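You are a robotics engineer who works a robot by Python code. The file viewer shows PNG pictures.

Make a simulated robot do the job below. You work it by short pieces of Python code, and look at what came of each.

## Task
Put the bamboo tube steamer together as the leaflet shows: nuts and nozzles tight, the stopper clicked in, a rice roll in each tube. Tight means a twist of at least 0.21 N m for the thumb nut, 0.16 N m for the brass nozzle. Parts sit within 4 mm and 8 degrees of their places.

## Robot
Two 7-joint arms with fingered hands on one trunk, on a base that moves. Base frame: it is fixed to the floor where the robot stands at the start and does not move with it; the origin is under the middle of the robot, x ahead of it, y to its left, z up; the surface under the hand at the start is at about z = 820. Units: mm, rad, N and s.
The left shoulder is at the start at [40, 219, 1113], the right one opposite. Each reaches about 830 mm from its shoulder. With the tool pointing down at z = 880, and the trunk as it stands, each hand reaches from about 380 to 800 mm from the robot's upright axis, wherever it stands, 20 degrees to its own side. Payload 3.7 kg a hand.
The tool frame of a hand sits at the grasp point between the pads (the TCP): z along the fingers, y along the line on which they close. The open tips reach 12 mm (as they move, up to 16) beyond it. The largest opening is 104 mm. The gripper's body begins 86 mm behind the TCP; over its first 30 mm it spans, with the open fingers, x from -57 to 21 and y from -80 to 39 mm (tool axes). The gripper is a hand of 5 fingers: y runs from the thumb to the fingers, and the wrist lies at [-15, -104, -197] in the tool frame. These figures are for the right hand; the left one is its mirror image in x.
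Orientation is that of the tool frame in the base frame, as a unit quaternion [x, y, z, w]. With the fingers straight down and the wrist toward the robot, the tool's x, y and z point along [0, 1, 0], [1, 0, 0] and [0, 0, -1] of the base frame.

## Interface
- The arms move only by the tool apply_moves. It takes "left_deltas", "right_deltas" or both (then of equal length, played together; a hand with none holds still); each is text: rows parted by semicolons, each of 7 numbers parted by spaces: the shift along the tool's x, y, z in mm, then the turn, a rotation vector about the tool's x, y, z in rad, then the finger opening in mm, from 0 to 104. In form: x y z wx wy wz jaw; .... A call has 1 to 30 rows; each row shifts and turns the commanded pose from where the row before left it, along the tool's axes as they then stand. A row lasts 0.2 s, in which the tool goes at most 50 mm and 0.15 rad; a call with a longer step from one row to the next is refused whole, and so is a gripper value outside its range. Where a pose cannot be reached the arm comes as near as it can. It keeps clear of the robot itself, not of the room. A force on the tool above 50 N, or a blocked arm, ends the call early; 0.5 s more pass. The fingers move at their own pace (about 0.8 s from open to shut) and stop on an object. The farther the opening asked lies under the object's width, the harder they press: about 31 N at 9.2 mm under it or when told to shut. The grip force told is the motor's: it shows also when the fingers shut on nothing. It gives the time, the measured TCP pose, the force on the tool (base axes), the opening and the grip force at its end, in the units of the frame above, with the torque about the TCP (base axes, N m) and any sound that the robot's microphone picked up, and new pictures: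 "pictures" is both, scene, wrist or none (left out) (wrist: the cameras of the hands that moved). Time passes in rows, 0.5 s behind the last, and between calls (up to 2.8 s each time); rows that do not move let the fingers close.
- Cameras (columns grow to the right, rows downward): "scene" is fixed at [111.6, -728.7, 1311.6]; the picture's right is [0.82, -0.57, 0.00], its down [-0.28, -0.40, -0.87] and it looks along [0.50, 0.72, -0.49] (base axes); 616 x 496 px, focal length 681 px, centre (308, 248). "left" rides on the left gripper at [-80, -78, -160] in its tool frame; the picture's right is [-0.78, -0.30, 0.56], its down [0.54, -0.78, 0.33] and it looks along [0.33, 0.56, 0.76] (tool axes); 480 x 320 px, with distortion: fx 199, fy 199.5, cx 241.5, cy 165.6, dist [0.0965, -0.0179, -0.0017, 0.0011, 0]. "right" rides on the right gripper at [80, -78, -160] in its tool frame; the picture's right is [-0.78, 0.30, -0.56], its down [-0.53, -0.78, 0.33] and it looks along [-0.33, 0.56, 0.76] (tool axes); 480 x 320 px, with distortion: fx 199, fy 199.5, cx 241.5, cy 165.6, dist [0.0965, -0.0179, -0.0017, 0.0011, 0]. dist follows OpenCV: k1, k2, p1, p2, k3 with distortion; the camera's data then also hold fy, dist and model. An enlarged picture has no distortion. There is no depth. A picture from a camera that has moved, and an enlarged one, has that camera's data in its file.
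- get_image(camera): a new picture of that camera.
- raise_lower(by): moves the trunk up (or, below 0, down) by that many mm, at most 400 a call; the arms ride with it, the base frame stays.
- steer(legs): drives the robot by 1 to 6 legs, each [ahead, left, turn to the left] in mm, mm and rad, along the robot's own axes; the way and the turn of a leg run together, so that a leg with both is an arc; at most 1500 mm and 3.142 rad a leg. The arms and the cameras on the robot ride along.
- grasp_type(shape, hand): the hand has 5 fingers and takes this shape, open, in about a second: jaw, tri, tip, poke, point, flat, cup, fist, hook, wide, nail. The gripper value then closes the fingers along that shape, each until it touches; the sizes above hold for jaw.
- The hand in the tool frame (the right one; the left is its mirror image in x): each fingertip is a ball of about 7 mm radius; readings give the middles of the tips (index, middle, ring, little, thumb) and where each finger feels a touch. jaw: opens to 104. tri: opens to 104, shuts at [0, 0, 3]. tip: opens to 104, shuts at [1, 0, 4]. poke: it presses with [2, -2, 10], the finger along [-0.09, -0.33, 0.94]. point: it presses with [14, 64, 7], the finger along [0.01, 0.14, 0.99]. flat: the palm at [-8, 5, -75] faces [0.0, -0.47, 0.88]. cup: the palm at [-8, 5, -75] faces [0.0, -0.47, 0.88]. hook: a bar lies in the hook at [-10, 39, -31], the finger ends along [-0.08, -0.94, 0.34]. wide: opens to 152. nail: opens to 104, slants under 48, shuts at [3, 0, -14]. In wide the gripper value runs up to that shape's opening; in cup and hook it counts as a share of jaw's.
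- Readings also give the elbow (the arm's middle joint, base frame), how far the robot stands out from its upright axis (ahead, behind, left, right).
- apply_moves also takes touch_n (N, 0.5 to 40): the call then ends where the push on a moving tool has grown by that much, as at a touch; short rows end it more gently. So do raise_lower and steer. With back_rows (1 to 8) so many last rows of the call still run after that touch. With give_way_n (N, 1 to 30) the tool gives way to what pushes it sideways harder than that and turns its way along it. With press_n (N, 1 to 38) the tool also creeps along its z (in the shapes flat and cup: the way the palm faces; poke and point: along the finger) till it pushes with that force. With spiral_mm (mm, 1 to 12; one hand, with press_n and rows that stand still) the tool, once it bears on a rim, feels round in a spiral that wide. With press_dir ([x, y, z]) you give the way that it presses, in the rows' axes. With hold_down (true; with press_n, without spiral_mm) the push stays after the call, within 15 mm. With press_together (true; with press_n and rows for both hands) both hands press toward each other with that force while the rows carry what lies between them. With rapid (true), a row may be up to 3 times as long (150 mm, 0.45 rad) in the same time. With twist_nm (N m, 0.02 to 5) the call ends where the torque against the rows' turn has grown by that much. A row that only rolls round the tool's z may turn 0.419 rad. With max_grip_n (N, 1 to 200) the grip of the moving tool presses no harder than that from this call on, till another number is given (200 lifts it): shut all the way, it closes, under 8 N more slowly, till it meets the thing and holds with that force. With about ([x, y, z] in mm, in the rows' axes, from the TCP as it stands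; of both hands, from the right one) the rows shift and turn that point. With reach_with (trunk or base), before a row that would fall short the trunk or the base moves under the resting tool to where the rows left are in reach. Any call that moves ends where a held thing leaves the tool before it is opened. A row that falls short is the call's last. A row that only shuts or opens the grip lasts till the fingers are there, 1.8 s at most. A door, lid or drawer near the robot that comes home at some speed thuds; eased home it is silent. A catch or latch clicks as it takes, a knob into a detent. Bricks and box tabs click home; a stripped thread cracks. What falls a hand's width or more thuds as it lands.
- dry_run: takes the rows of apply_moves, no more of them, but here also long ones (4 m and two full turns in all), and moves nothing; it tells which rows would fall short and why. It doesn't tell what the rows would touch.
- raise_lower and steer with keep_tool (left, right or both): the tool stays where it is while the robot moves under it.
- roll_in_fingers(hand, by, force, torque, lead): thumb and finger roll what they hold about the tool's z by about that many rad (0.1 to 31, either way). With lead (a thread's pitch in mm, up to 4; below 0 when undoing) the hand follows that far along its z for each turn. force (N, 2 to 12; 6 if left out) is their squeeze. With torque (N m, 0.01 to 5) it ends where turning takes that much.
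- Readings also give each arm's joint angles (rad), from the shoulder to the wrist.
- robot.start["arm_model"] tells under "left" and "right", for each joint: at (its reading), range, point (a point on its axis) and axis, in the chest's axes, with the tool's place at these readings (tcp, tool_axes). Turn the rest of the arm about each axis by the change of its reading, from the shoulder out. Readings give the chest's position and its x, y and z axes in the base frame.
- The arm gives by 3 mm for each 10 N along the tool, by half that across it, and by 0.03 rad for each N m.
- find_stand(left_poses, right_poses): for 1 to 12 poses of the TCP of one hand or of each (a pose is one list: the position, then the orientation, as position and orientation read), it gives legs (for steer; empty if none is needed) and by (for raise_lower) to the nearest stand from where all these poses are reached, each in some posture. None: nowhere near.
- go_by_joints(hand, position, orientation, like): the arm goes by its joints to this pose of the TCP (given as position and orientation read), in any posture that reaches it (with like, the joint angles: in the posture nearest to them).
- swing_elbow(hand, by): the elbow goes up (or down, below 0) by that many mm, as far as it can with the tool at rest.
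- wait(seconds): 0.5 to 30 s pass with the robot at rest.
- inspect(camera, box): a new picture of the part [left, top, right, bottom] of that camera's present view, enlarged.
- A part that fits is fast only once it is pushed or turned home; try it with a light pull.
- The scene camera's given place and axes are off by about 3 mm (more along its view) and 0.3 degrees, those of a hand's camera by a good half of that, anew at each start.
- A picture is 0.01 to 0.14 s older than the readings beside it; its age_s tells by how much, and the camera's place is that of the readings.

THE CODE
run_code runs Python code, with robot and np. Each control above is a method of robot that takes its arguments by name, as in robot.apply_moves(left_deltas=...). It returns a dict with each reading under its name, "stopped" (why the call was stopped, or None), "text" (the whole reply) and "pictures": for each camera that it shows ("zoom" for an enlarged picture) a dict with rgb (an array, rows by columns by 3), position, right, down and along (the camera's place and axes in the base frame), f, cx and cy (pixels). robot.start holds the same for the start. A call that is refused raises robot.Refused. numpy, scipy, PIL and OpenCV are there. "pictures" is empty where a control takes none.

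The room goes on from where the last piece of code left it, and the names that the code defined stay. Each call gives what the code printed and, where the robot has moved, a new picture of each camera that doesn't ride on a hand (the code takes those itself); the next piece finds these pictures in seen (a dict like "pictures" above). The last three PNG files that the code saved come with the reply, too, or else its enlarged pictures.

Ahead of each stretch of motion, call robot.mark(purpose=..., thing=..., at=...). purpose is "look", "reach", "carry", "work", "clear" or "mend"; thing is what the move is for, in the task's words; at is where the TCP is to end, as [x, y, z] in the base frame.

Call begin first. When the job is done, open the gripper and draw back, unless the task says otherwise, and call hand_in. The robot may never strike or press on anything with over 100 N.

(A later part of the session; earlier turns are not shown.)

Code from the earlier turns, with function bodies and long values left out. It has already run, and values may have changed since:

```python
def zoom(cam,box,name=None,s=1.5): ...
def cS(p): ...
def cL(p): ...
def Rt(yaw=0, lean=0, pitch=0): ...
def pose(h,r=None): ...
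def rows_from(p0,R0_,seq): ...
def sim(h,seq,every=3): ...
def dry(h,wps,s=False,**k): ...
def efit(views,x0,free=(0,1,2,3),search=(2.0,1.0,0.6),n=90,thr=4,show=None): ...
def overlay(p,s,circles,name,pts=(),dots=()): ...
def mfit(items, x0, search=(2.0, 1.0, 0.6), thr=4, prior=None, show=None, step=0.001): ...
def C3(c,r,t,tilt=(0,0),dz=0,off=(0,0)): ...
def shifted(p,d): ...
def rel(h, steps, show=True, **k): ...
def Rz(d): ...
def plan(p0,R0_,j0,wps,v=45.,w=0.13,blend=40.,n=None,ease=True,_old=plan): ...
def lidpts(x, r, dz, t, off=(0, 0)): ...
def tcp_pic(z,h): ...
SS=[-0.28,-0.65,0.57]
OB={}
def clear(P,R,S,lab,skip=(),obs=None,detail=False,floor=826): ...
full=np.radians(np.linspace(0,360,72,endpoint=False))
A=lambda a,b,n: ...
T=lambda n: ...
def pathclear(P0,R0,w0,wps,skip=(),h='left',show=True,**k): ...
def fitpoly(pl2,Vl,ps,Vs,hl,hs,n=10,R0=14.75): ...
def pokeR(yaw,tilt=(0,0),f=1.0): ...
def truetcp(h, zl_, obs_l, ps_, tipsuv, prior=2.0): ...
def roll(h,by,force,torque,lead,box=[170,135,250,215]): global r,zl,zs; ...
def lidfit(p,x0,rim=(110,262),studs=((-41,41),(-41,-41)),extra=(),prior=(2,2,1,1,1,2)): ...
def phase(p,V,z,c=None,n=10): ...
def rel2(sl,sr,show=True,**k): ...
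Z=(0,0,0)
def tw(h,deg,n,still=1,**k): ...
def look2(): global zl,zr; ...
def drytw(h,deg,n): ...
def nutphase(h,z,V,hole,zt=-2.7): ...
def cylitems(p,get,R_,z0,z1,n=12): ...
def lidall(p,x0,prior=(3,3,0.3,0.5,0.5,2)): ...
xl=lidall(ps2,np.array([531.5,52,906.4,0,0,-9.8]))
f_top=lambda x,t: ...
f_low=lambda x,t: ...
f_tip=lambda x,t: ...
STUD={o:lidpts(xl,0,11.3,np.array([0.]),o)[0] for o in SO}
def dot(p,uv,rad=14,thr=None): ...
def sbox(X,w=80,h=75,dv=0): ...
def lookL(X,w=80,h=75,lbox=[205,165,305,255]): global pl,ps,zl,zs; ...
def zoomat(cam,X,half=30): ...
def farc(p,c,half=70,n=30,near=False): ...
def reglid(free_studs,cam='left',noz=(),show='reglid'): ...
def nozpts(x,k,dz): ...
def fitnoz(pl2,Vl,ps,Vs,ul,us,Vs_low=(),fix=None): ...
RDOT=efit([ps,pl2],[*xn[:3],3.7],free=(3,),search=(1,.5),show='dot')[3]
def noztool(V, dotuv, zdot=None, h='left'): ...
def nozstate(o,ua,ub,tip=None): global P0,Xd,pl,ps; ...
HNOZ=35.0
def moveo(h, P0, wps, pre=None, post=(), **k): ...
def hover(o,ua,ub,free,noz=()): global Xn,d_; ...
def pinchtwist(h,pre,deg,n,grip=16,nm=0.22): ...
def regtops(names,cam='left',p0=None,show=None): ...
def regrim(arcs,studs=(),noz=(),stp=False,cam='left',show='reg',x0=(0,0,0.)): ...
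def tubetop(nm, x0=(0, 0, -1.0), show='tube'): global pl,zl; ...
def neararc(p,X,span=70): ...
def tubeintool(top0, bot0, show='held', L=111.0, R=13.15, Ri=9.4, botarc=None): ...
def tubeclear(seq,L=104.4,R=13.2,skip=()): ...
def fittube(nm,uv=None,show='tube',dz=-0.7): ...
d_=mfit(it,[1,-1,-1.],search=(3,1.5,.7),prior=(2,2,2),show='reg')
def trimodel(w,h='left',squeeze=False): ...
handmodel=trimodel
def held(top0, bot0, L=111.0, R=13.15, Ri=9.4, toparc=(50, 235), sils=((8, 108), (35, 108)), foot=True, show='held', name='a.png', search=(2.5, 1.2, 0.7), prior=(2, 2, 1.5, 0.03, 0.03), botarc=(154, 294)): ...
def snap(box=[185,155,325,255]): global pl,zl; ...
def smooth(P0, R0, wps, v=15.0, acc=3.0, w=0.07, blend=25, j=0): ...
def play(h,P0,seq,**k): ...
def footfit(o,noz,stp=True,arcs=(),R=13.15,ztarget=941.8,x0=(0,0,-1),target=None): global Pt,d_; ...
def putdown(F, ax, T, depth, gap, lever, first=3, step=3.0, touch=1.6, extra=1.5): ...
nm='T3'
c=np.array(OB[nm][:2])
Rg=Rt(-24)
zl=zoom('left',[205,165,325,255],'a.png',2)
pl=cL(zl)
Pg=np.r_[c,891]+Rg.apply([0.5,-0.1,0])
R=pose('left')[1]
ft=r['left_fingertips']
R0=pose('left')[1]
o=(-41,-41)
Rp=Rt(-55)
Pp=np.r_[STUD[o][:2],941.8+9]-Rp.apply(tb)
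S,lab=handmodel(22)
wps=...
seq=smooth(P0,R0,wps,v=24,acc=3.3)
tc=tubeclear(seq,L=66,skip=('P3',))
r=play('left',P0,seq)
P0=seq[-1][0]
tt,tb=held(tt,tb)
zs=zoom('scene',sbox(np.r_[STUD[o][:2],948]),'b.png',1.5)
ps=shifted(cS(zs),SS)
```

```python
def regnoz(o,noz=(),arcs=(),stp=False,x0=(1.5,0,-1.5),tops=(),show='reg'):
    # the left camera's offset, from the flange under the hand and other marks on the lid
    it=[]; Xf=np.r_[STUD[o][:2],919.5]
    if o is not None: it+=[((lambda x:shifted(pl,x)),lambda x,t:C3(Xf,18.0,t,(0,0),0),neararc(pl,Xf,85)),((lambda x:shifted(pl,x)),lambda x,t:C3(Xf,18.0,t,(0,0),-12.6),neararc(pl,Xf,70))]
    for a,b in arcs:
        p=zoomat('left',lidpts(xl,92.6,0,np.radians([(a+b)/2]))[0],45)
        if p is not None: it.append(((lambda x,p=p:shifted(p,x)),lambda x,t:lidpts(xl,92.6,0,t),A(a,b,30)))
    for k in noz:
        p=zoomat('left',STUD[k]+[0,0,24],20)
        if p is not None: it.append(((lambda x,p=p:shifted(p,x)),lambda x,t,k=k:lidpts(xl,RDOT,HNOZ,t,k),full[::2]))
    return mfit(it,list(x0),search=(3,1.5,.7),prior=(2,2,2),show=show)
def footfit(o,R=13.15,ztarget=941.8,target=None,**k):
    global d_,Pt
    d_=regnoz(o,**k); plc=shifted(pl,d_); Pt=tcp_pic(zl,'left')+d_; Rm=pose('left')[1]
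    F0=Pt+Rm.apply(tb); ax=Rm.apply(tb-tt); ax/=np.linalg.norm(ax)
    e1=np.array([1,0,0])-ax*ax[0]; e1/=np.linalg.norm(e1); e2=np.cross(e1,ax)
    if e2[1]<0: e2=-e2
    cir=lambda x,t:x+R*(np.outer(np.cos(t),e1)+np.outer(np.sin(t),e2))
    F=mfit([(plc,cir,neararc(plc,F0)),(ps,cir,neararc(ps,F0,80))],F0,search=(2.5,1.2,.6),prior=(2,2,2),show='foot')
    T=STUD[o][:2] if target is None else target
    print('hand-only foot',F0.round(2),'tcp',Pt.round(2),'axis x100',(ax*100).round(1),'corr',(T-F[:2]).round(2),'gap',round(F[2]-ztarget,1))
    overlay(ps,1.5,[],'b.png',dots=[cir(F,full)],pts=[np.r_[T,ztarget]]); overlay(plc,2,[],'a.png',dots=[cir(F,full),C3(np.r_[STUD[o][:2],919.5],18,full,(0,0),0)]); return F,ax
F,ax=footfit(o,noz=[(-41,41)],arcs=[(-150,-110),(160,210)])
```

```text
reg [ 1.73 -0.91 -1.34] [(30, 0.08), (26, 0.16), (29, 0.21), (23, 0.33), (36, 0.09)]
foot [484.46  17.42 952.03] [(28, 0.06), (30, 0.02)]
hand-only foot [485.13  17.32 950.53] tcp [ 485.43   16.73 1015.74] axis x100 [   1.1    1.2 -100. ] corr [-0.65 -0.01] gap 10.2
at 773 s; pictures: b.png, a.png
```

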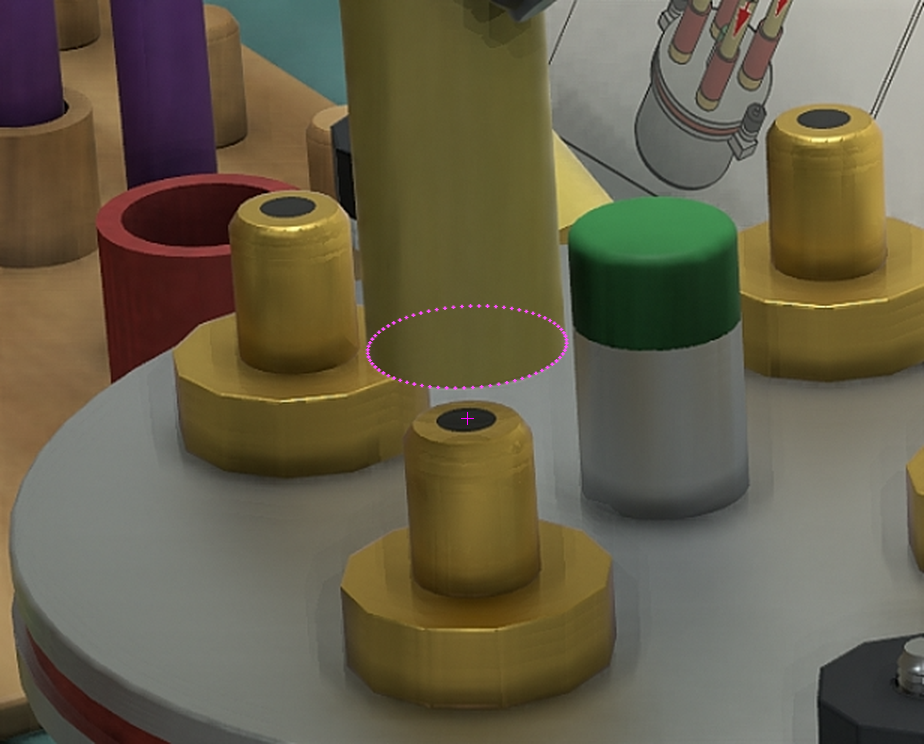

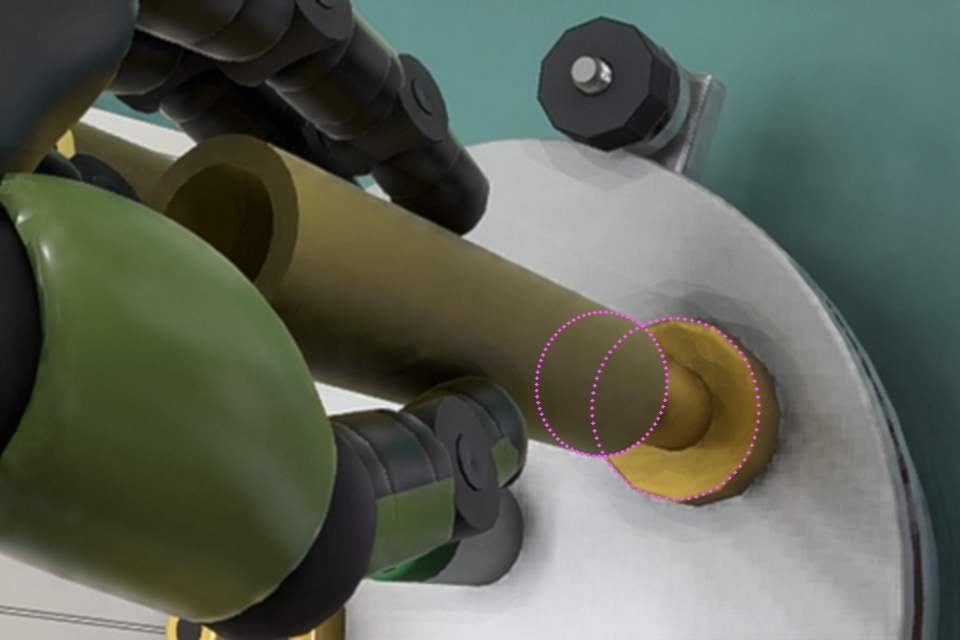

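```python
z0=pose('left')[0][2]
r=putdown(F+[0.15,0,0],ax,STUD[o][:2],22.3,F[2]-941.8-0.3,65); print('went down',z0-pose('left')[0][2]); ft=r['left_fingertips']; print(ft[0],ft[1],ft[4])
snap(); tt,tb=held(tt,tb)
zs=zoom('scene',sbox(np.r_[STUD[o][:2],948]),'b.png',1.5); ps=shifted(cS(zs),SS)
print(efit([(ps,(170,310))],[*STUD[o][:2],919.5,13.15],free=(0,1),show='foot at flange height'))
OB['B%d%d'%o]=(*STUD[o][:2],13.15,1030.5)
R0=pose('left')[1]; P0=np.r_[STUD[o][:2],919.5]-R0.apply(tb); print(P0)
nm='T4'; c=np.array(OB[nm][:2]); X=np.r_[c,937.]; Rg=Rt(4); Pg=np.r_[c,891]+Rg.apply([0.5,0,0])
wps=[(P0+[0,0,86],R0,40),(np.array([580,260,1030]),Rt(-25),42),(Pg+[-2,-18,92],Rg,42),(Pg+[0,0,66],Rg,42)]
seq,m=pathclear(P0,R0,40,wps,v=40,blend=18,show=False); print(m); sim('left',seq)
seq2,m2=pathclear(Pg+[0,0,66],Rg,40,[(Pg,Rg,36)],v=12,show=True,skip=(nm,)); print(m2); sim('left',seq+seq2,every=30)
res=dry('left',wps+[(Pg,Rg,42)],v=40,blend=18)
```

```text
STOPPED: stopped in row 14 (left hand): the force on the tool changed by as much as was asked; the commanded pose now lies on the row's line, as far along as the tool got
left p [482.   18.1 984.7] yaw -55.2 z [-0.01 -0.01 -1.  ] F [0.2, 0.0, 1.4] T [0.01, 0.0, 0.01] w 20.5 g 2.4 elb [422.7, 402.1, 1243.8] q [1.721, 0.771, -1.861, 2.379, 1.031, -0.873, 0.859]
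  * left_touch : [[-5.5, 11.1, 3.9], [5.8, 10.8, 3.4], None, None, [0.7, -13.1, 2.9]]
  * left joints allow a turn about the tool's z of : [3.84, -1.92]
  * stopped in row 14 (left hand) : the force on the tool changed by as much as was asked; the commanded pose now lies on the row's line, as far along as the tool got
  t 776.2 chest [144.2, -25.4, 1212.9]
went down 33.19999999999993
[-8.9, 15.9, 4.2] [8.7, 16.2, 4.9] [-0.4, -18.8, 2.3]
held [ -2.04   0.11 -46.07   0.02  -0.01] [(29, 0.05), (29, 0.05), (28, 0.04), (16, 0.09), (13, 0.06)]
top [ -2.04   0.11 -46.07] at tips [-0.93 -0.3 ] foot [ 0.44 -0.8  64.9 ]
foot at flange height [482.93  17.64 919.5   13.15] n [35] med 0.04 in 1.00
[482.93  17.64 919.5   13.15]
[484.45  16.93 984.4 ]
6.8
   0 [ 484.   17. 1000.] e0.0 elb [ 420.  400. 1254.] [ 1.76  0.78 -1.85  2.37  1.11 -0.87  0.82]
   3 [ 501.   59. 1063.] e0.0 elb [ 377.  434. 1284.] [ 1.94  0.93 -1.78  2.36  1.41 -0.93  0.67]
   6 [ 543.  165. 1046.] e0.0 elb [ 304.  483. 1253.] [ 1.93  1.22 -1.85  2.28  1.4  -0.94  0.5 ]
   9 [ 582.  272. 1028.] e0.0 elb [ 255.  501. 1232.] [ 1.9   1.4  -1.89  2.1   1.41 -0.93  0.36]
   12 [ 599.  385. 1006.] e0.0 elb [ 220.  507. 1219.] [ 1.88  1.52 -1.92  1.9   1.42 -0.89  0.25]
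   15 [616. 497. 984.] e0.0 elb [ 220.  507. 1216.] [ 1.84  1.52 -1.96  1.59  1.48 -0.81  0.16]
   17 [619. 524. 957.] e0.0 elb [ 228.  506. 1216.] [ 1.78  1.49 -2.    1.48  1.56 -0.71  0.08]
[619.4 523.8 952.7] yaw 4 40 [('wall', 'wrist', 18.5), ('R4', 'thumb', 27.5), ('R3', 'thumb', 80.8)]
[619.4 523.8 944.2] yaw 4 39 [('wall', 'wrist', 18.5), ('R4', 'thumb', 22.8), ('R3', 'thumb', 79.0)]
[619.4 523.8 933.6] yaw 4 39 [('wall', 'wrist', 18.5), ('R4', 'thumb', 19.2), ('H4', 'thumb', 72.9)]
[619.4 523.8 922.9] yaw 4 38 [('R4', 'thumb', 16.1), ('wall', 'wrist', 18.5), ('H4', 'thumb', 62.8)]
[619.4 523.8 912.3] yaw 4 37 [('R4', 'thumb', 13.6), ('wall', 'wrist', 18.5), ('H4', 'thumb', 52.8)]
[619.4 523.8 901.6] yaw 4 37 [('R4', 'thumb', 11.6), ('wall', 'wrist', 18.5), ('H4', 'thumb', 43.2)]
[619.4 523.8 894.5] yaw 4 36 [('R4', 'thumb', 10.4), ('wall', 'wrist', 18.5), ('H4', 'thumb', 37.0)]
[619.4 523.8 891. ] yaw 4 36 [('R4', 'thumb', 9.6), ('wall', 'wrist', 18.5), ('H4', 'thumb', 34.1)]
9.6
   0 [ 484.   17. 1000.] e0.0 elb [ 420.  400. 1254.] [ 1.76  0.78 -1.85  2.37  1.11 -0.87  0.82]
   25 [619. 524. 891.] e0.0 elb [ 248.  502. 1209.] [ 1.64  1.42 -2.08  1.41  1.62 -0.49  0.07]
20 rows: every row is in reach
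at 776 s; pictures: scene, a.png, b.png
```

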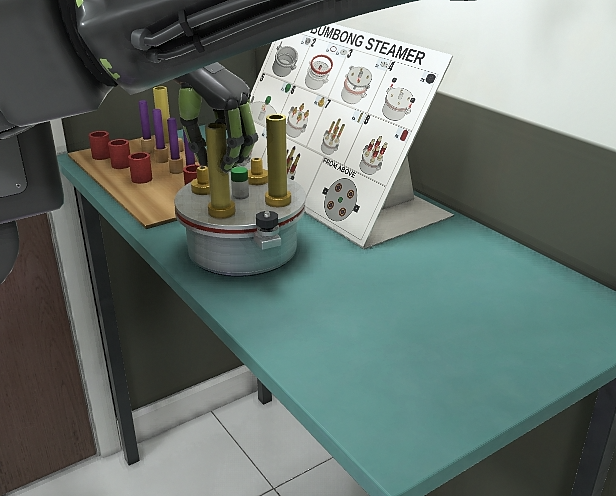

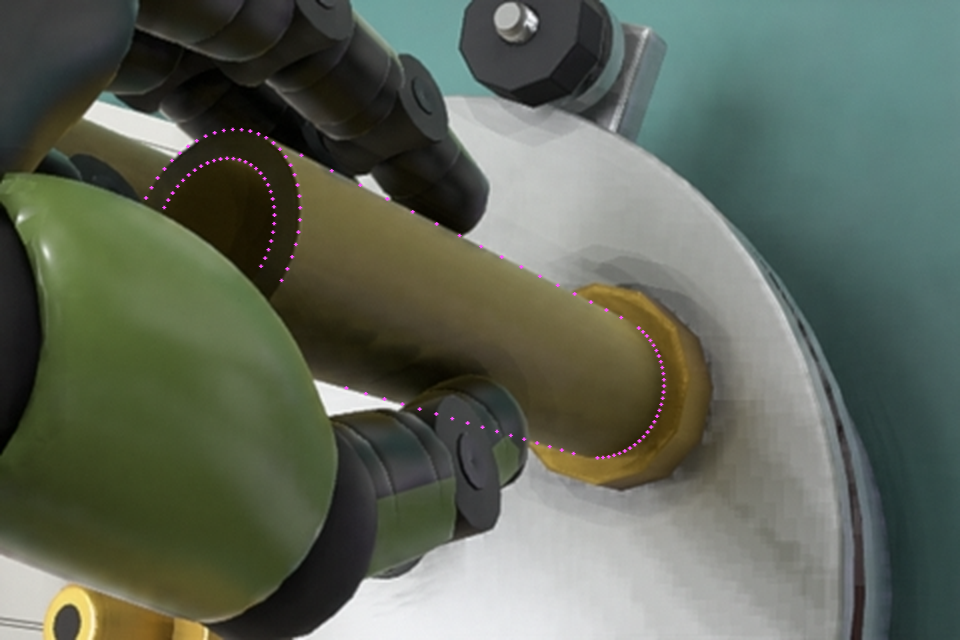

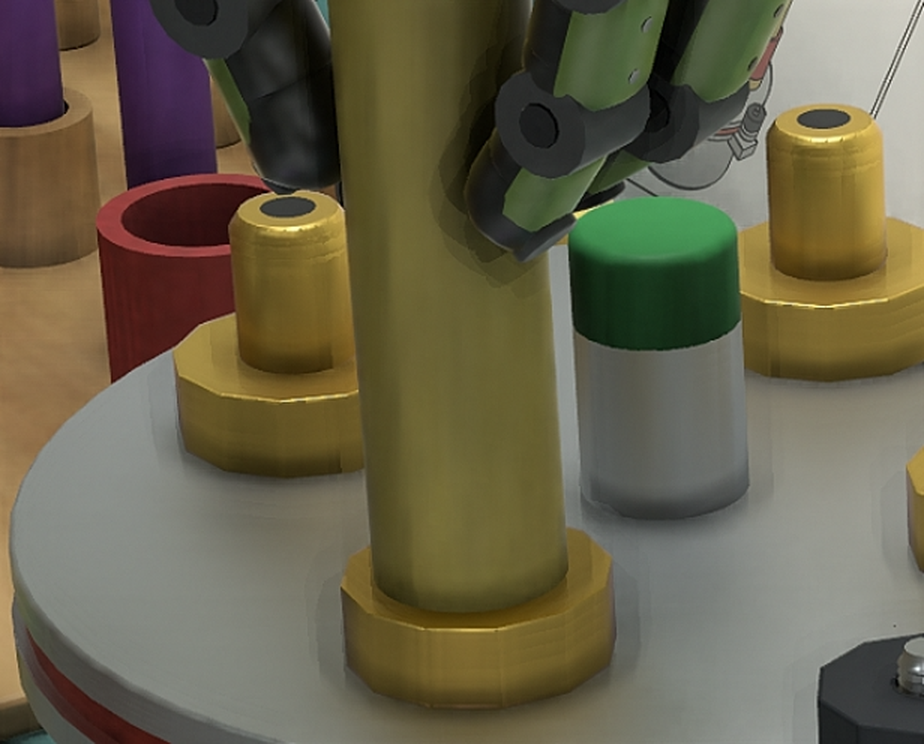

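```python
Rg=Rt(6); Pg=np.r_[c,891]+Rg.apply([0.5,0,0])
wps=[(P0+[0,0,86],R0,40),(np.array([580,260,1030]),Rt(-22),42),(Pg+[-2,-22,92],Rg,42),(Pg+[0,-1,66],Rg,42)]
robot.mark(purpose='reach',thing='bamboo tube',at=Pg.round(1).tolist())
r=moveo('left',P0,wps,pre=40,v=40,blend=18)
zl=zoom('left',[205,165,325,255],'a.png',2); pl=cL(zl)
```

```text
left p [616.7 524.3 953.7] yaw 6.2 z [-0. -0. -1.] F [0.3, 0.3, -0.6] T [0.0, -0.01, 0.01] w 41.3 g 0.1 elb [221.4, 508.4, 1213.9] q [1.656, 1.508, -1.866, 1.518, 1.485, -0.721, 0.171]
  * left joints allow a turn about the tool's z of : [1.396, -2.793]
  t 782.0 chest [143.9, -22.9, 1213.9]
at 782 s; pictures: scene, a.png
```

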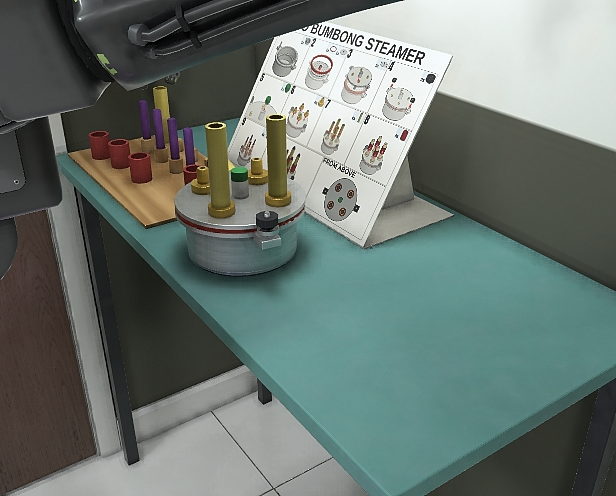

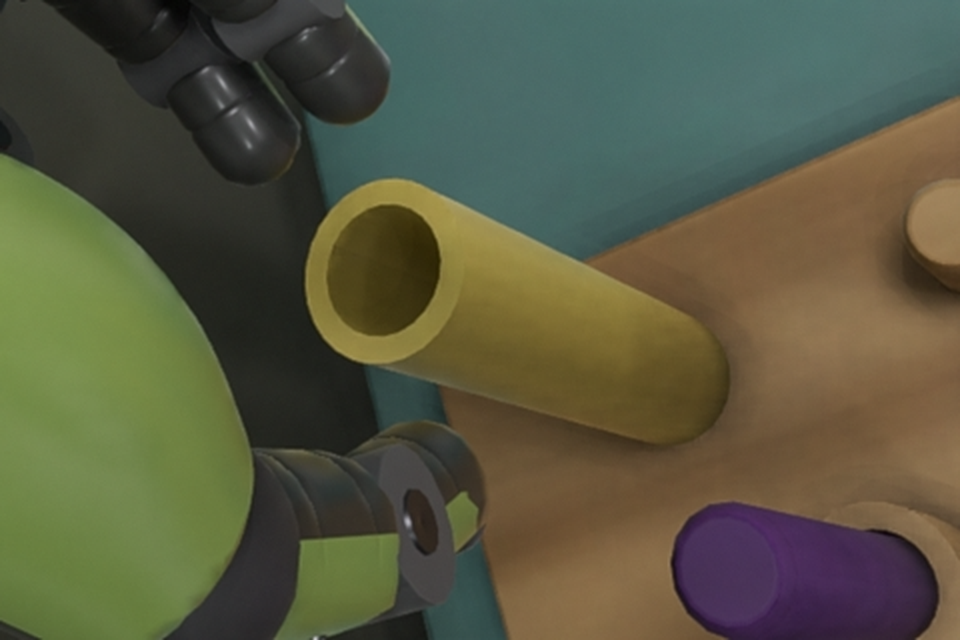

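```python
P0,x=fittube(nm,(385,271)); print(P0)
Pg=np.r_[c,891]+Rg.apply([0.4,-0.1,0])
r=moveo('left',P0,[(Pg+[0,0,52],Rg,40),(Pg,Rg,35)],v=14,blend=8)
snap(); tt,tb=held((-0.5,0,-46),(-0.5,0)); print(r['left_fingertips'])
```

```text
tube [-1.83  0.11 -2.41] [(31, 0.03), (36, 0.03), (28, 0.06)]
[615.68 524.28 951.29]
left p [620.4 523.8 893.3] yaw 6.2 z [ 0.   -0.01 -1.  ] F [0.7, 0.3, 0.9] T [0.02, 0.02, 0.0] w 36.7 g 0.1 elb [240.6, 507.1, 1206.6] q [1.52, 1.438, -1.918, 1.445, 1.496, -0.534, 0.19]
  * left joints allow a turn about the tool's z of : [0.0, 0.0]
  t 783.8 chest [144.0, -22.8, 1213.9]
held [ -0.07  -0.49 -44.77   0.01   0.  ] [(29, 0.07), (29, 0.02), (29, 0.04), (16, 0.04), (13, 0.05)]
top [ -0.07  -0.49 -44.77] at tips [ 0.28 -0.38] foot [ 0.75 -0.23 66.22]
[[-7.4, 24.6, 3.5], [9.3, 24.4, 4.2], [25.4, -6.5, -55.3], [35.9, -9.0, -60.8], [-0.1, -26.1, 3.8]]
at 784 s; pictures: scene, a.png
```

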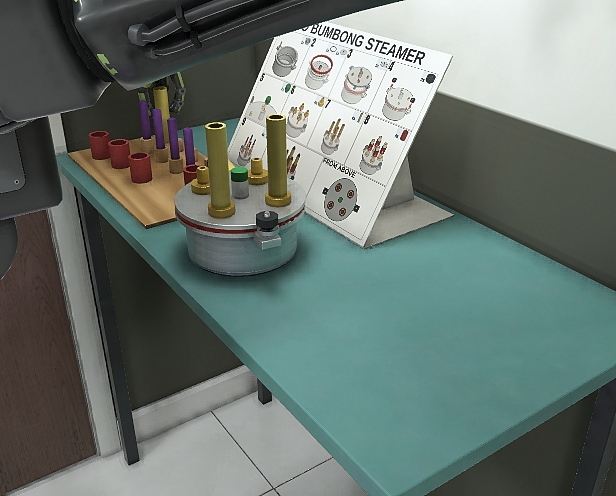

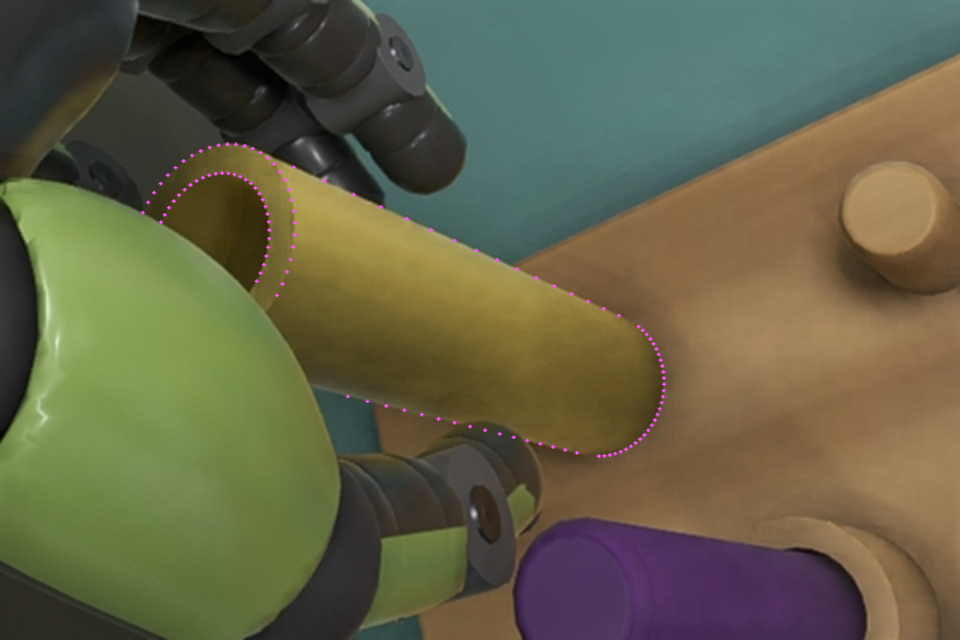

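```python
R=pose('left')[1]
r=rel('left',[(R.apply([0.9,-0.3,0.5]),None,35),(Z,None,35),(Z,None,0),(Z,None,0)],max_grip_n=2.5); ft=r['left_fingertips']; print(ft[0],ft[1],ft[4])
snap(); tt,tb=held(tt-[0.9,-0.3,0.5],tb-[0.9,-0.3,0])
R0=pose('left')[1]; P0=np.r_[c,826]-R0.apply(tb); OB['P4']=(*c,8.6,853); OB.pop('T4')
o=(41,41); Rp=Rt(-30); Pp=np.r_[STUD[o][:2],941.8+9]-Rp.apply(tb)
wps=[(P0+[0,0,50],R0,0,12),(np.array([620,290,985]),Rt(-15),0,50),(np.array([584,100,1027]),Rp,0,15),(Pp,Rp,0)]
seq=smooth(P0,R0,wps,v=24,acc=3.3); tc=tubeclear(seq,L=66,skip=('P4',)); print(len(seq),min(t[2] for t in tc[4:-4]))
S,lab=handmodel(22); print(min(clear(P,R,S,lab) for P,R,j in seq)); sim('left',seq,every=5)
print(robot.dry_run(left_deltas=rows_from(P0,R0,seq))['text'].split('\n')[0])
```

```text
left p [620.9 522.9 893.6] yaw 6.2 z [-0. -0. -1.] F [0.2, 0.3, 0.2] T [-0.01, 0.02, -0.01] w 18.9 g 2.4 elb [240.5, 504.2, 1206.4] q [1.518, 1.438, -1.92, 1.443, 1.497, -0.531, 0.187]
  * left_mean force : [0.13, -0.04, 0.22]
  * left_touch : [[-4.6, 11.0, 4.5], [6.4, 11.0, 4.8], None, None, [0.5, -12.3, 2.7]]
  * right_mean force : [0.0, -0.09, -0.1]
  * left joints allow a turn about the tool's z of : [0.0, 0.0]
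  t 785.8 chest [143.9, -22.8, 1213.9]
[-9.6, 15.0, 4.0] [8.3, 16.5, 2.8] [0.4, -20.2, 3.6]
held [ -1.56  -1.92 -45.82   0.02   0.01] [(26, 0.07), (27, 0.02), (28, 0.04), (16, 0.08), (10, 0.12)]
top [ -1.56  -1.92 -45.82] at tips [-0.8  -1.36] foot [ 0.16 -0.66 65.15]
28 18.1
12.04033762407228
   0 [620. 523. 893.] e0.0 elb [ 245.  505. 1204.] [ 1.51  1.43 -1.92  1.43  1.51 -0.53  0.18]
   5 [620. 509. 944.] e0.0 elb [ 230.  508. 1211.] [ 1.62  1.48 -1.86  1.53  1.47 -0.69  0.19]
   10 [620. 394. 966.] e0.0 elb [ 242.  506. 1215.] [ 1.66  1.45 -1.83  1.82  1.3  -0.78  0.39]
   15 [616. 277. 988.] e0.0 elb [ 287.  494. 1222.] [ 1.69  1.3  -1.81  2.01  1.21 -0.87  0.57]
   20 [ 596.  162. 1013.] e0.0 elb [ 348.  465. 1236.] [ 1.72  1.08 -1.76  2.15  1.16 -0.98  0.78]
   25 [ 581.   89. 1020.] e0.1 elb [ 396.  428. 1244.] [ 1.73  0.89 -1.74  2.18  1.12 -1.03  0.92]
   27 [ 579.   84. 1016.] e0.0 elb [ 400.  425. 1243.] [ 1.72  0.88 -1.74  2.19  1.1  -1.04  0.95]
every row is in reach
at 786 s; pictures: scene, a.png
```

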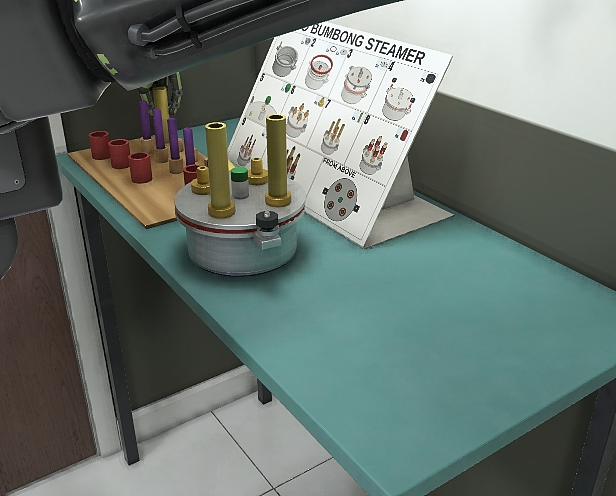

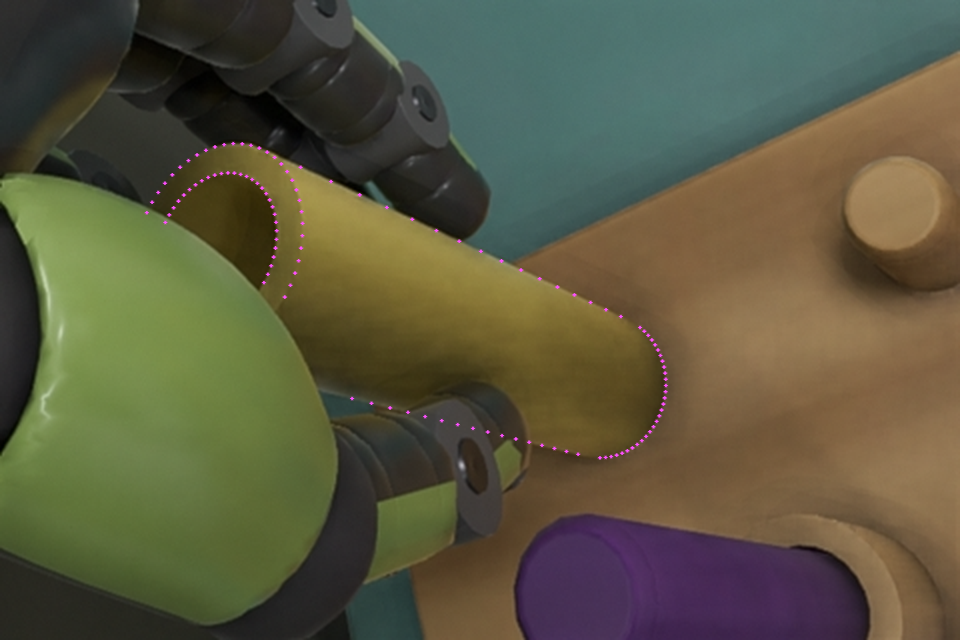

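```python
robot.mark(purpose='carry',thing='bamboo tube',at=[*STUD[o][:2].round(1).tolist(),984])
r=play('left',P0,seq); P0=seq[-1][0]
snap(); tt,tb=held(tt,tb)
zs=zoom('scene',sbox(np.r_[STUD[o][:2],948]),'b.png',1.5); ps=shifted(cS(zs),SS)
if not r['stopped']: F,ax=footfit(o,noz=[(-41,41)],arcs=[(150,200)])
```

```text
left p [ 577.1   83.5 1017.1] yaw -30.4 z [-0.  0. -1.] F [0.1, 0.2, -0.6] T [-0.01, 0.01, 0.0] w 20.2 g 2.6 elb [398.4, 427.3, 1245.0] q [1.717, 0.876, -1.74, 2.203, 1.093, -1.047, 0.953]
  * left_touch : [[-5.2, 10.8, 3.3], [5.6, 11.3, 4.0], None, None, [-1.0, -13.0, 3.1]]
  * left joints allow a turn about the tool's z of : [3.665, -2.094]
  t 792.6 chest [144.2, -24.4, 1215.9]
tips [-9.6, 15.0, 4.0] [8.3, 16.5, 2.8] [0.6, -19.0, 2.9]
held [  0.09  -0.77 -44.97  -0.01   0.  ] [(29, 0.03), (26, 0.02), (30, 0.03), (15, 0.05), (11, 0.02)]
top [  0.09  -0.77 -44.97] at tips [-0.6  -0.73] foot [-1.49 -0.68 66.02]
reg [ 1.84 -1.31 -0.76] [(30, 0.1), (30, 0.14), (29, 0.12), (36, 0.13)]
foot [576.79  82.64 950.81] [(30, 0.06), (29, 0.05)]
hand-only foot [577.1   82.66 950.22] tcp [ 578.45   83.31 1016.24] axis x100 [  -0.7   -0.8 -100. ] corr [1.86 1.49] gap 9.0
at 793 s; pictures: scene, b.png, a.png
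```

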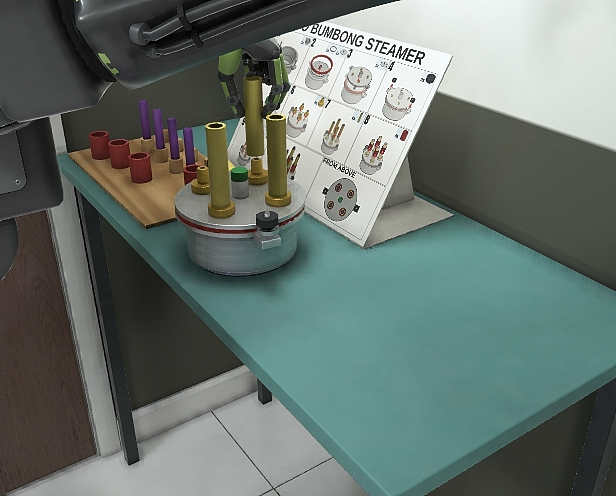

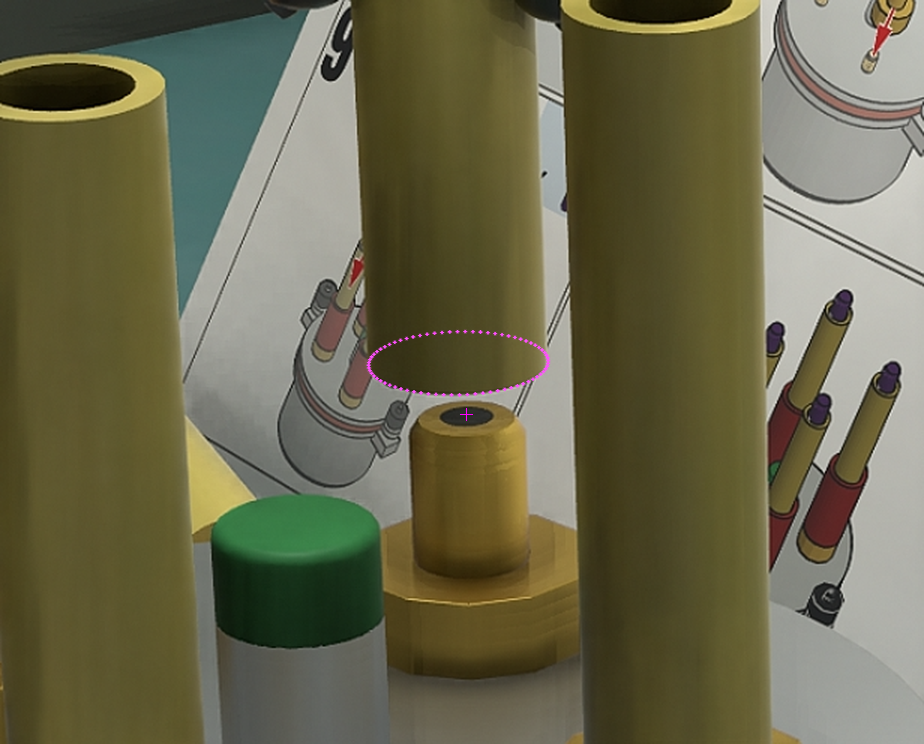

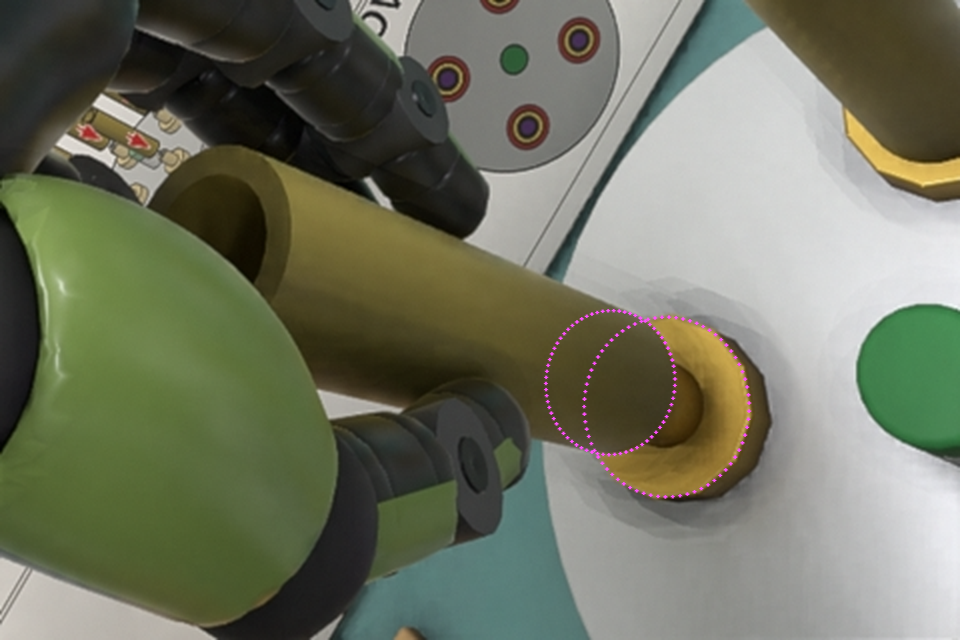

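```python
z0=pose('left')[0][2]
r=putdown(F,ax,STUD[o][:2],22.3,F[2]-941.8-0.3,66); print('went down',z0-pose('left')[0][2]); ft=r['left_fingertips']; print(ft[0],ft[1],ft[4])
snap(); tt,tb=held(tt,tb)
zs=zoom('scene',sbox(np.r_[STUD[o][:2],948]),'b.png',1.5); ps=shifted(cS(zs),SS)
print(efit([(ps,(170,310))],[*STUD[o][:2],919.5,13.15],free=(0,1),show='foot at flange height'))
OB['B%d%d'%o]=(*STUD[o][:2],13.15,1030.5)
R0=pose('left')[1]; P0=np.r_[STUD[o][:2],919.5]-R0.apply(tb); print(P0)
```

```text
left p [578.4  84.1 985.5] yaw -30.3 z [ 0.01  0.01 -1.  ] F [0.8, 1.3, 1.4] T [-0.02, 0.02, 0.01] w 20.3 g 2.1 elb [402.1, 424.8, 1227.5] q [1.639, 0.873, -1.77, 2.196, 0.981, -1.018, 0.981]
  * left_touch : [[-4.9, 11.2, 4.2], [6.1, 10.9, 3.9], None, None, [-0.9, -13.7, 3.0]]
  * left joints allow a turn about the tool's z of : [3.665, -2.094]
  t 795.7 chest [144.1, -24.5, 1215.9]
went down 31.600000000000023
[-9.6, 15.0, 4.0] [8.3, 16.5, 2.8] [0.6, -19.0, 2.9]
held [  0.1   -0.71 -45.28  -0.02  -0.  ] [(29, 0.04), (28, 0.02), (30, 0.03), (16, 0.1), (11, 0.06)]
top [  0.1   -0.71 -45.28] at tips [-0.68 -0.73] foot [-1.68 -0.76 65.71]
foot at flange height [577.68  83.97 919.5   13.15] n [35] med 0.02 in 1.00
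[577.68  83.97 919.5   13.15]
[579.6   84.58 985.22]
at 796 s; pictures: scene, a.png, b.png
```

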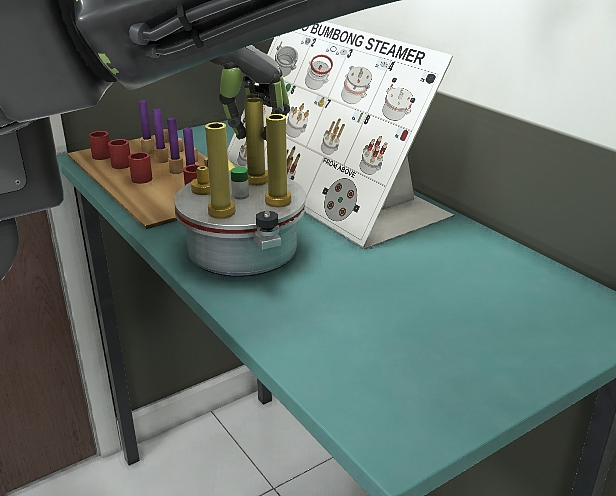

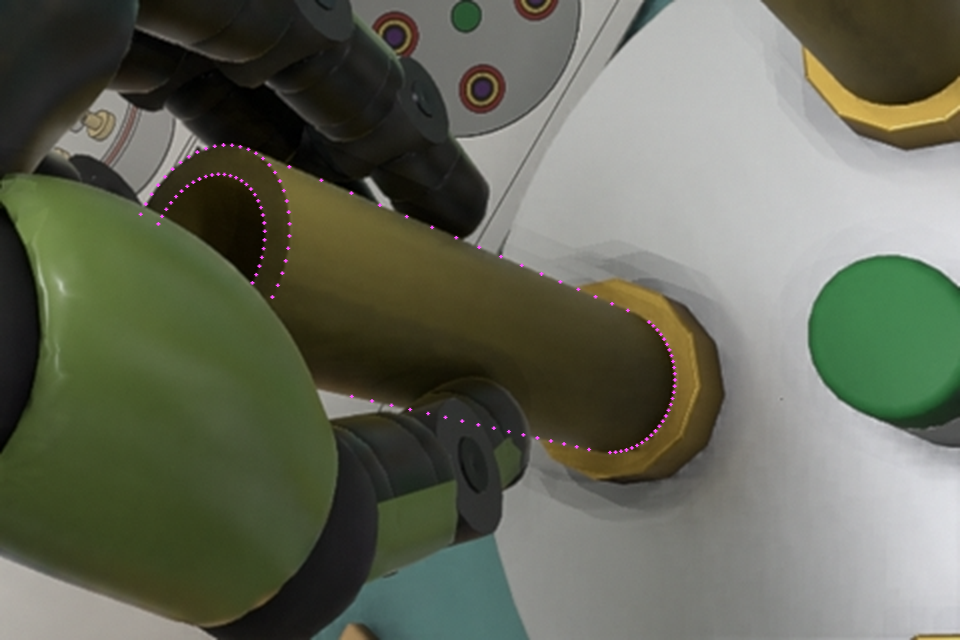

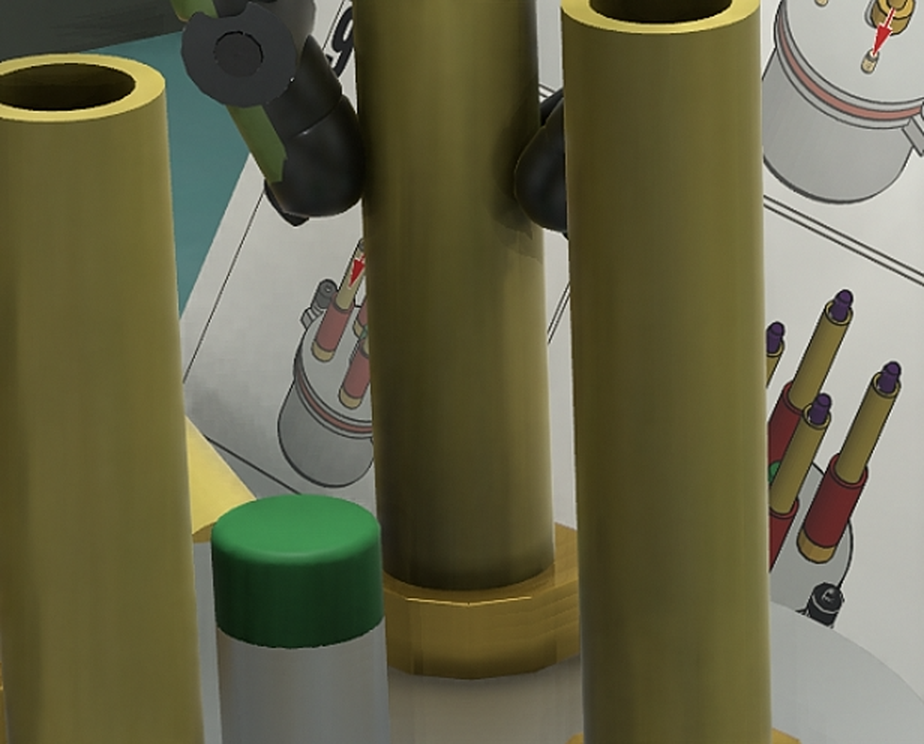

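```python
E1=np.array([632.5,261.,839.15]); E2=np.array([657,370.7,839.15]); u=(E2-E1)/np.linalg.norm(E2-E1); Cm=(E1+E2)/2; yawT=-np.degrees(np.arctan2(u[0],u[1])); print(yawT)
Ls=tuple('L%d'%i for i in range(5))
for s in (-8,-11,-14):
  for pt in (0,-6,-9):
    Rg=Rt(yawT,0,pt); Pg=Cm+u*s-Rg.apply([0,-0.5,3.5]); S,lab=handmodel(32)
    print(s,pt,Pg.round(1),clear(Pg,Rg,S,lab,Ls,detail=True))
Rg=Rt(yawT,0,-6); Pg=Cm+u*-11-Rg.apply([0,-0.5,3.5])
o=(-41,41)
for yw in (-20,-10,0,15,30):
    Rp=Rt(yw,-90,0); Pp=np.r_[STUD[o][:2],919.5+66.5]-Rp.apply([0,0,3.5]); S,lab=handmodel(40)
    print(yw,'x',Rp.apply([1,0,0]).round(2),'z',Rp.apply([0,0,1]).round(2),clear(Pp,Rp,S,lab,detail=True,floor=820))
```

```text
-12.589625362141815
-8 0 [643.5 307.9 842.6] [('leaflet', 'middle', 0.2), ('P1', 'thumb', 1.4), ('floor', 'thumb', 7.8), ('R1', 'thumb', 17.8)]
-8 -6 [643.1 308.  842.7] [('P1', 'thumb', 1.5), ('leaflet', 'middle', 3.2), ('floor', 'thumb', 5.4), ('R1', 'palm', 10.5)]
-8 -9 [643.  308.1 842.7] [('P1', 'thumb', 1.5), ('floor', 'thumb', 4.2), ('leaflet', 'middle', 4.8), ('R1', 'palm', 6.0)]
-11 0 [642.8 305.  842.6] [('leaflet', 'middle', 0.7), ('P1', 'thumb', 4.4), ('floor', 'thumb', 7.8), ('R1', 'thumb', 16.6)]
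-11 -6 [642.5 305.1 842.7] [('leaflet', 'middle', 3.7), ('P1', 'thumb', 4.5), ('floor', 'thumb', 5.4), ('R1', 'palm', 9.7)]
-11 -9 [642.3 305.1 842.7] [('floor', 'thumb', 4.2), ('P1', 'thumb', 4.5), ('R1', 'palm', 5.2), ('leaflet', 'middle', 5.3)]
-14 0 [642.2 302.1 842.6] [('leaflet', 'middle', 1.3), ('P1', 'thumb', 7.4), ('floor', 'thumb', 7.8), ('R1', 'thumb', 15.7)]
-14 -6 [641.8 302.2 842.7] [('leaflet', 'middle', 4.3), ('floor', 'thumb', 5.4), ('P1', 'thumb', 7.4), ('R1', 'palm', 9.1)]
-14 -9 [641.6 302.2 842.7] [('floor', 'thumb', 4.2), ('R1', 'palm', 4.7), ('leaflet', 'middle', 5.9), ('P1', 'thumb', 7.5)]
-20 x [ 0.  0. -1.] z [-0.34 -0.94 -0.  ] [('earA', 'little', 3.0), ('B4141', 'middle', 19.1), ('pot', 'little', 27.0), ('Z-4141', 'ring', 29.1)]
-10 x [ 0.  0. -1.] z [-0.17 -0.98 -0.  ] [('earA', 'little', 5.2), ('B4141', 'middle', 24.6), ('pot', 'little', 27.8), ('Z-4141', 'ring', 29.1)]
0 x [ 0.  0. -1.] z [ 0. -1. -0.] [('earA', 'little', 12.6), ('pot', 'little', 28.3), ('Z-4141', 'ring', 29.1), ('B4141', 'middle', 29.3)]
15 x [-0.  0. -1.] z [ 0.26 -0.97 -0.  ] [('earA', 'little', 26.2), ('pot', 'little', 29.1), ('Z-4141', 'ring', 29.1), ('F-4141', 'little', 30.9)]
30 x [-0.  0. -1.] z [ 0.5  -0.87 -0.  ] [('Z-4141', 'ring', 29.1), ('pot', 'little', 30.1), ('F-4141', 'little', 30.9), ('earA', 'ring', 35.6)]
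at 796 s; pictures: none, as the robot has not moved
```

```python
sG=-13; Pg=Cm+u*sG-Rg.apply([0,-0.5,3.5]); Rp=Rt(12,-90,0); Lf=55.5-sG
Pp=np.r_[STUD[o][:2],941.8+9+Lf]-Rp.apply([0,0,3.5]); print(Pg,Pp)
up=-Rg.apply([0,0,1])
w1=[(P0+[0,0,86],R0,40),(np.array([620,240,1020]),Rg,34),(Pg+up*110,Rg,34),(Pg+up*48,Rg,34)]
w2=[(Pg,Rg,32)]
Rl=Rt(-8,0,0)
w3=[(Pg+up*40,Rg,22),(Pg+[-15,-15,140],Rt(-8,-20,0),22),(np.array([540,200,1035]),Rt(8,-85,0),22),(Pp+[2,10,10],Rp,22),(Pp,Rp,22),(Pp-[0,0,31],Rp,22)]
s1=plan(P0,R0,40,w1,v=40,blend=18); s2=plan(s1[-1][0],Rg,34,w2,v=12); s3=plan(Pg,Rg,22,w3,v=22,w=0.1,blend=25)
def cl2(seq,skip=Ls):
    out=[]
    for P,R,j in seq:
        S,lab=handmodel(j+1); out.append(clear(P,R,S,lab,skip,detail=True,floor=826)[0])
    return out
print(cl2(s1,())); print(cl2(s2)); print(cl2(s3))
St=np.array([[x,0,3.5,13.2] for x in np.arange(-(111-Lf)+8,Lf-7,6)])
print([clear(P,R,St,np.array(['held']*len(St)),Ls,detail=True)[0] for P,R,j in s3])
sim('left',s1+s2+s3,every=3)
big=[(a,b,30) for a,b,*_ in w1+w2+w3]
print(robot.dry_run(left_deltas=rows_from(P0,R0,big))['text'].split('\n')[0])
```

```text
[642.04 303.13 842.68] [ 497.14  101.61 1019.3 ]
[('B4141', 'thumb', 7.0), ('B4141', 'thumb', 7.0), ('B4141', 'index', 28.2), ('B4141', 'index', 30.4), ('B4141', 'index', 58.6), ('B4141', 'index', 95.3), ('R1', 'thumb', 96.0), ('R1', 'thumb', 62.4), ('R1', 'thumb', 33.9), ('R1', 'thumb', 17.7), ('R1', 'thumb', 11.0), ('R1', 'thumb', 8.3)]
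[('R1', 'thumb', 7.4), ('R1', 'thumb', 7.1), ('R1', 'thumb', 7.3), ('P1', 'thumb', 6.7), ('leaflet', 'middle', 5.9), ('leaflet', 'middle', 3.8)]
[('P1', 'thumb', 6.7), ('R1', 'thumb', 8.1), ('R1', 'thumb', 10.9), ('R1', 'thumb', 17.2), ('R1', 'thumb', 23.9), ('R1', 'thumb', 32.9), ('R1', 'thumb', 46.7), ('R1', 'thumb', 55.7), ('R1', 'thumb', 60.0), ('R1', 'thumb', 65.5), ('R1', 'thumb', 72.2), ('R1', 'little', 74.1), ('R1', 'little', 70.2), ('R1', 'little', 67.1), ('R1', 'little', 65.5), ('R1', 'little', 65.4), ('R1', 'little', 65.9), ('R1', 'little', 64.5), ('R1', 'little', 65.1), ('B4141', 'index', 72.7), ('B4141', 'middle', 59.4), ('B4141', 'middle', 50.0), ('B4141', 'middle', 45.3), ('earA', 'little', 39.4), ('earA', 'little', 28.9), ('earA', 'little', 24.7)]
[('P1', 'held', 4.3), ('P1', 'held', 6.6), ('P1', 'held', 22.3), ('P1', 'held', 39.8), ('R1', 'held', 40.9), ('R1', 'held', 43.9), ('R1', 'held', 49.9), ('R1', 'held', 48.7), ('R1', 'held', 40.7), ('R1', 'held', 32.9), ('R1', 'held', 28.0), ('R1', 'held', 27.0), ('R1', 'held', 30.0), ('R1', 'held', 36.8), ('R1', 'held', 46.7), ('R1', 'held', 58.5), ('earA', 'held', 58.7), ('earA', 'held', 51.3), ('earA', 'held', 42.8), ('earA', 'held', 37.7), ('earA', 'held', 37.4), ('Z-4141', 'held', 28.3), ('Z-4141', 'held', 16.9), ('Z-4141', 'held', -0.5), ('Z-4141', 'held', -15.0), ('Z-4141', 'held', -21.6)]
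   0 [ 580.   85. 1001.] e0.0 elb [ 400.  424. 1235.] [ 1.67  0.88 -1.75  2.19  1.03 -1.03  0.96]
   3 [ 591.  130. 1056.] e0.0 elb [ 365.  450. 1255.] [ 1.79  1.01 -1.7   2.19  1.19 -1.07  0.87]
   6 [ 619.  237. 1019.] e0.0 elb [ 297.  489. 1228.] [ 1.7   1.27 -1.76  2.13  1.04 -0.92  0.83]
   9 [633. 305. 929.] e0.0 elb [ 279.  495. 1207.] [ 1.53  1.32 -1.86  1.93  0.94 -0.61  0.73]
   12 [638. 304. 886.] e0.1 elb [ 295.  489. 1195.] [ 1.42  1.27 -1.88  1.86  0.79 -0.52  0.85]
   15 [641. 303. 854.] e0.0 elb [ 306.  483. 1182.] [ 1.34  1.22 -1.88  1.79  0.68 -0.47  0.94]
   18 [641. 303. 851.] e0.2 elb [ 307.  483. 1181.] [ 1.33  1.21 -1.88  1.79  0.67 -0.46  0.95]
   21 [635. 299. 912.] e0.0 elb [ 288.  492. 1206.] [ 1.53  1.29 -1.92  1.86  1.07 -0.52  0.69]
   24 [627. 288. 975.] e0.0 elb [ 270.  498. 1219.] [ 1.66  1.36 -1.87  1.84  1.6  -0.63  0.42]
   27 [606. 267. 996.] e0.0 elb [ 240.  505. 1214.] [ 1.6   1.45 -1.85  1.88  1.96 -0.5   0.26]
   30 [ 584.  244. 1009.] e0.1 elb [ 215.  508. 1209.] [ 1.47  1.53 -1.83  1.94  2.51 -0.36 -0.12]
   33 [ 561.  222. 1022.] e0.0 elb [ 182.  506. 1166.] [-0.43  1.42  0.04  2.01  2.86 -0.35 -0.38]
   36 [ 536.  191. 1034.] e0.0 elb [ 139.  482. 1095.] [-0.5   1.15  0.09  2.11  2.86 -0.33 -0.36]
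   39 [ 508.  132. 1031.] e0.0 elb [ 120.  458. 1055.] [-0.49  1.   -0.05  2.28  2.8  -0.14 -0.44]
   42 [497. 102. 996.] e0.0 elb [ 107.  427. 1017.] [-0.46  0.84 -0.19  2.24  2.71 -0.14 -0.53]
   43 [497. 102. 988.] e0.2 elb [ 105.  423. 1013.] [-0.46  0.82 -0.19  2.22  2.71 -0.16 -0.54]
every row is in reach
at 796 s; pictures: scene
```

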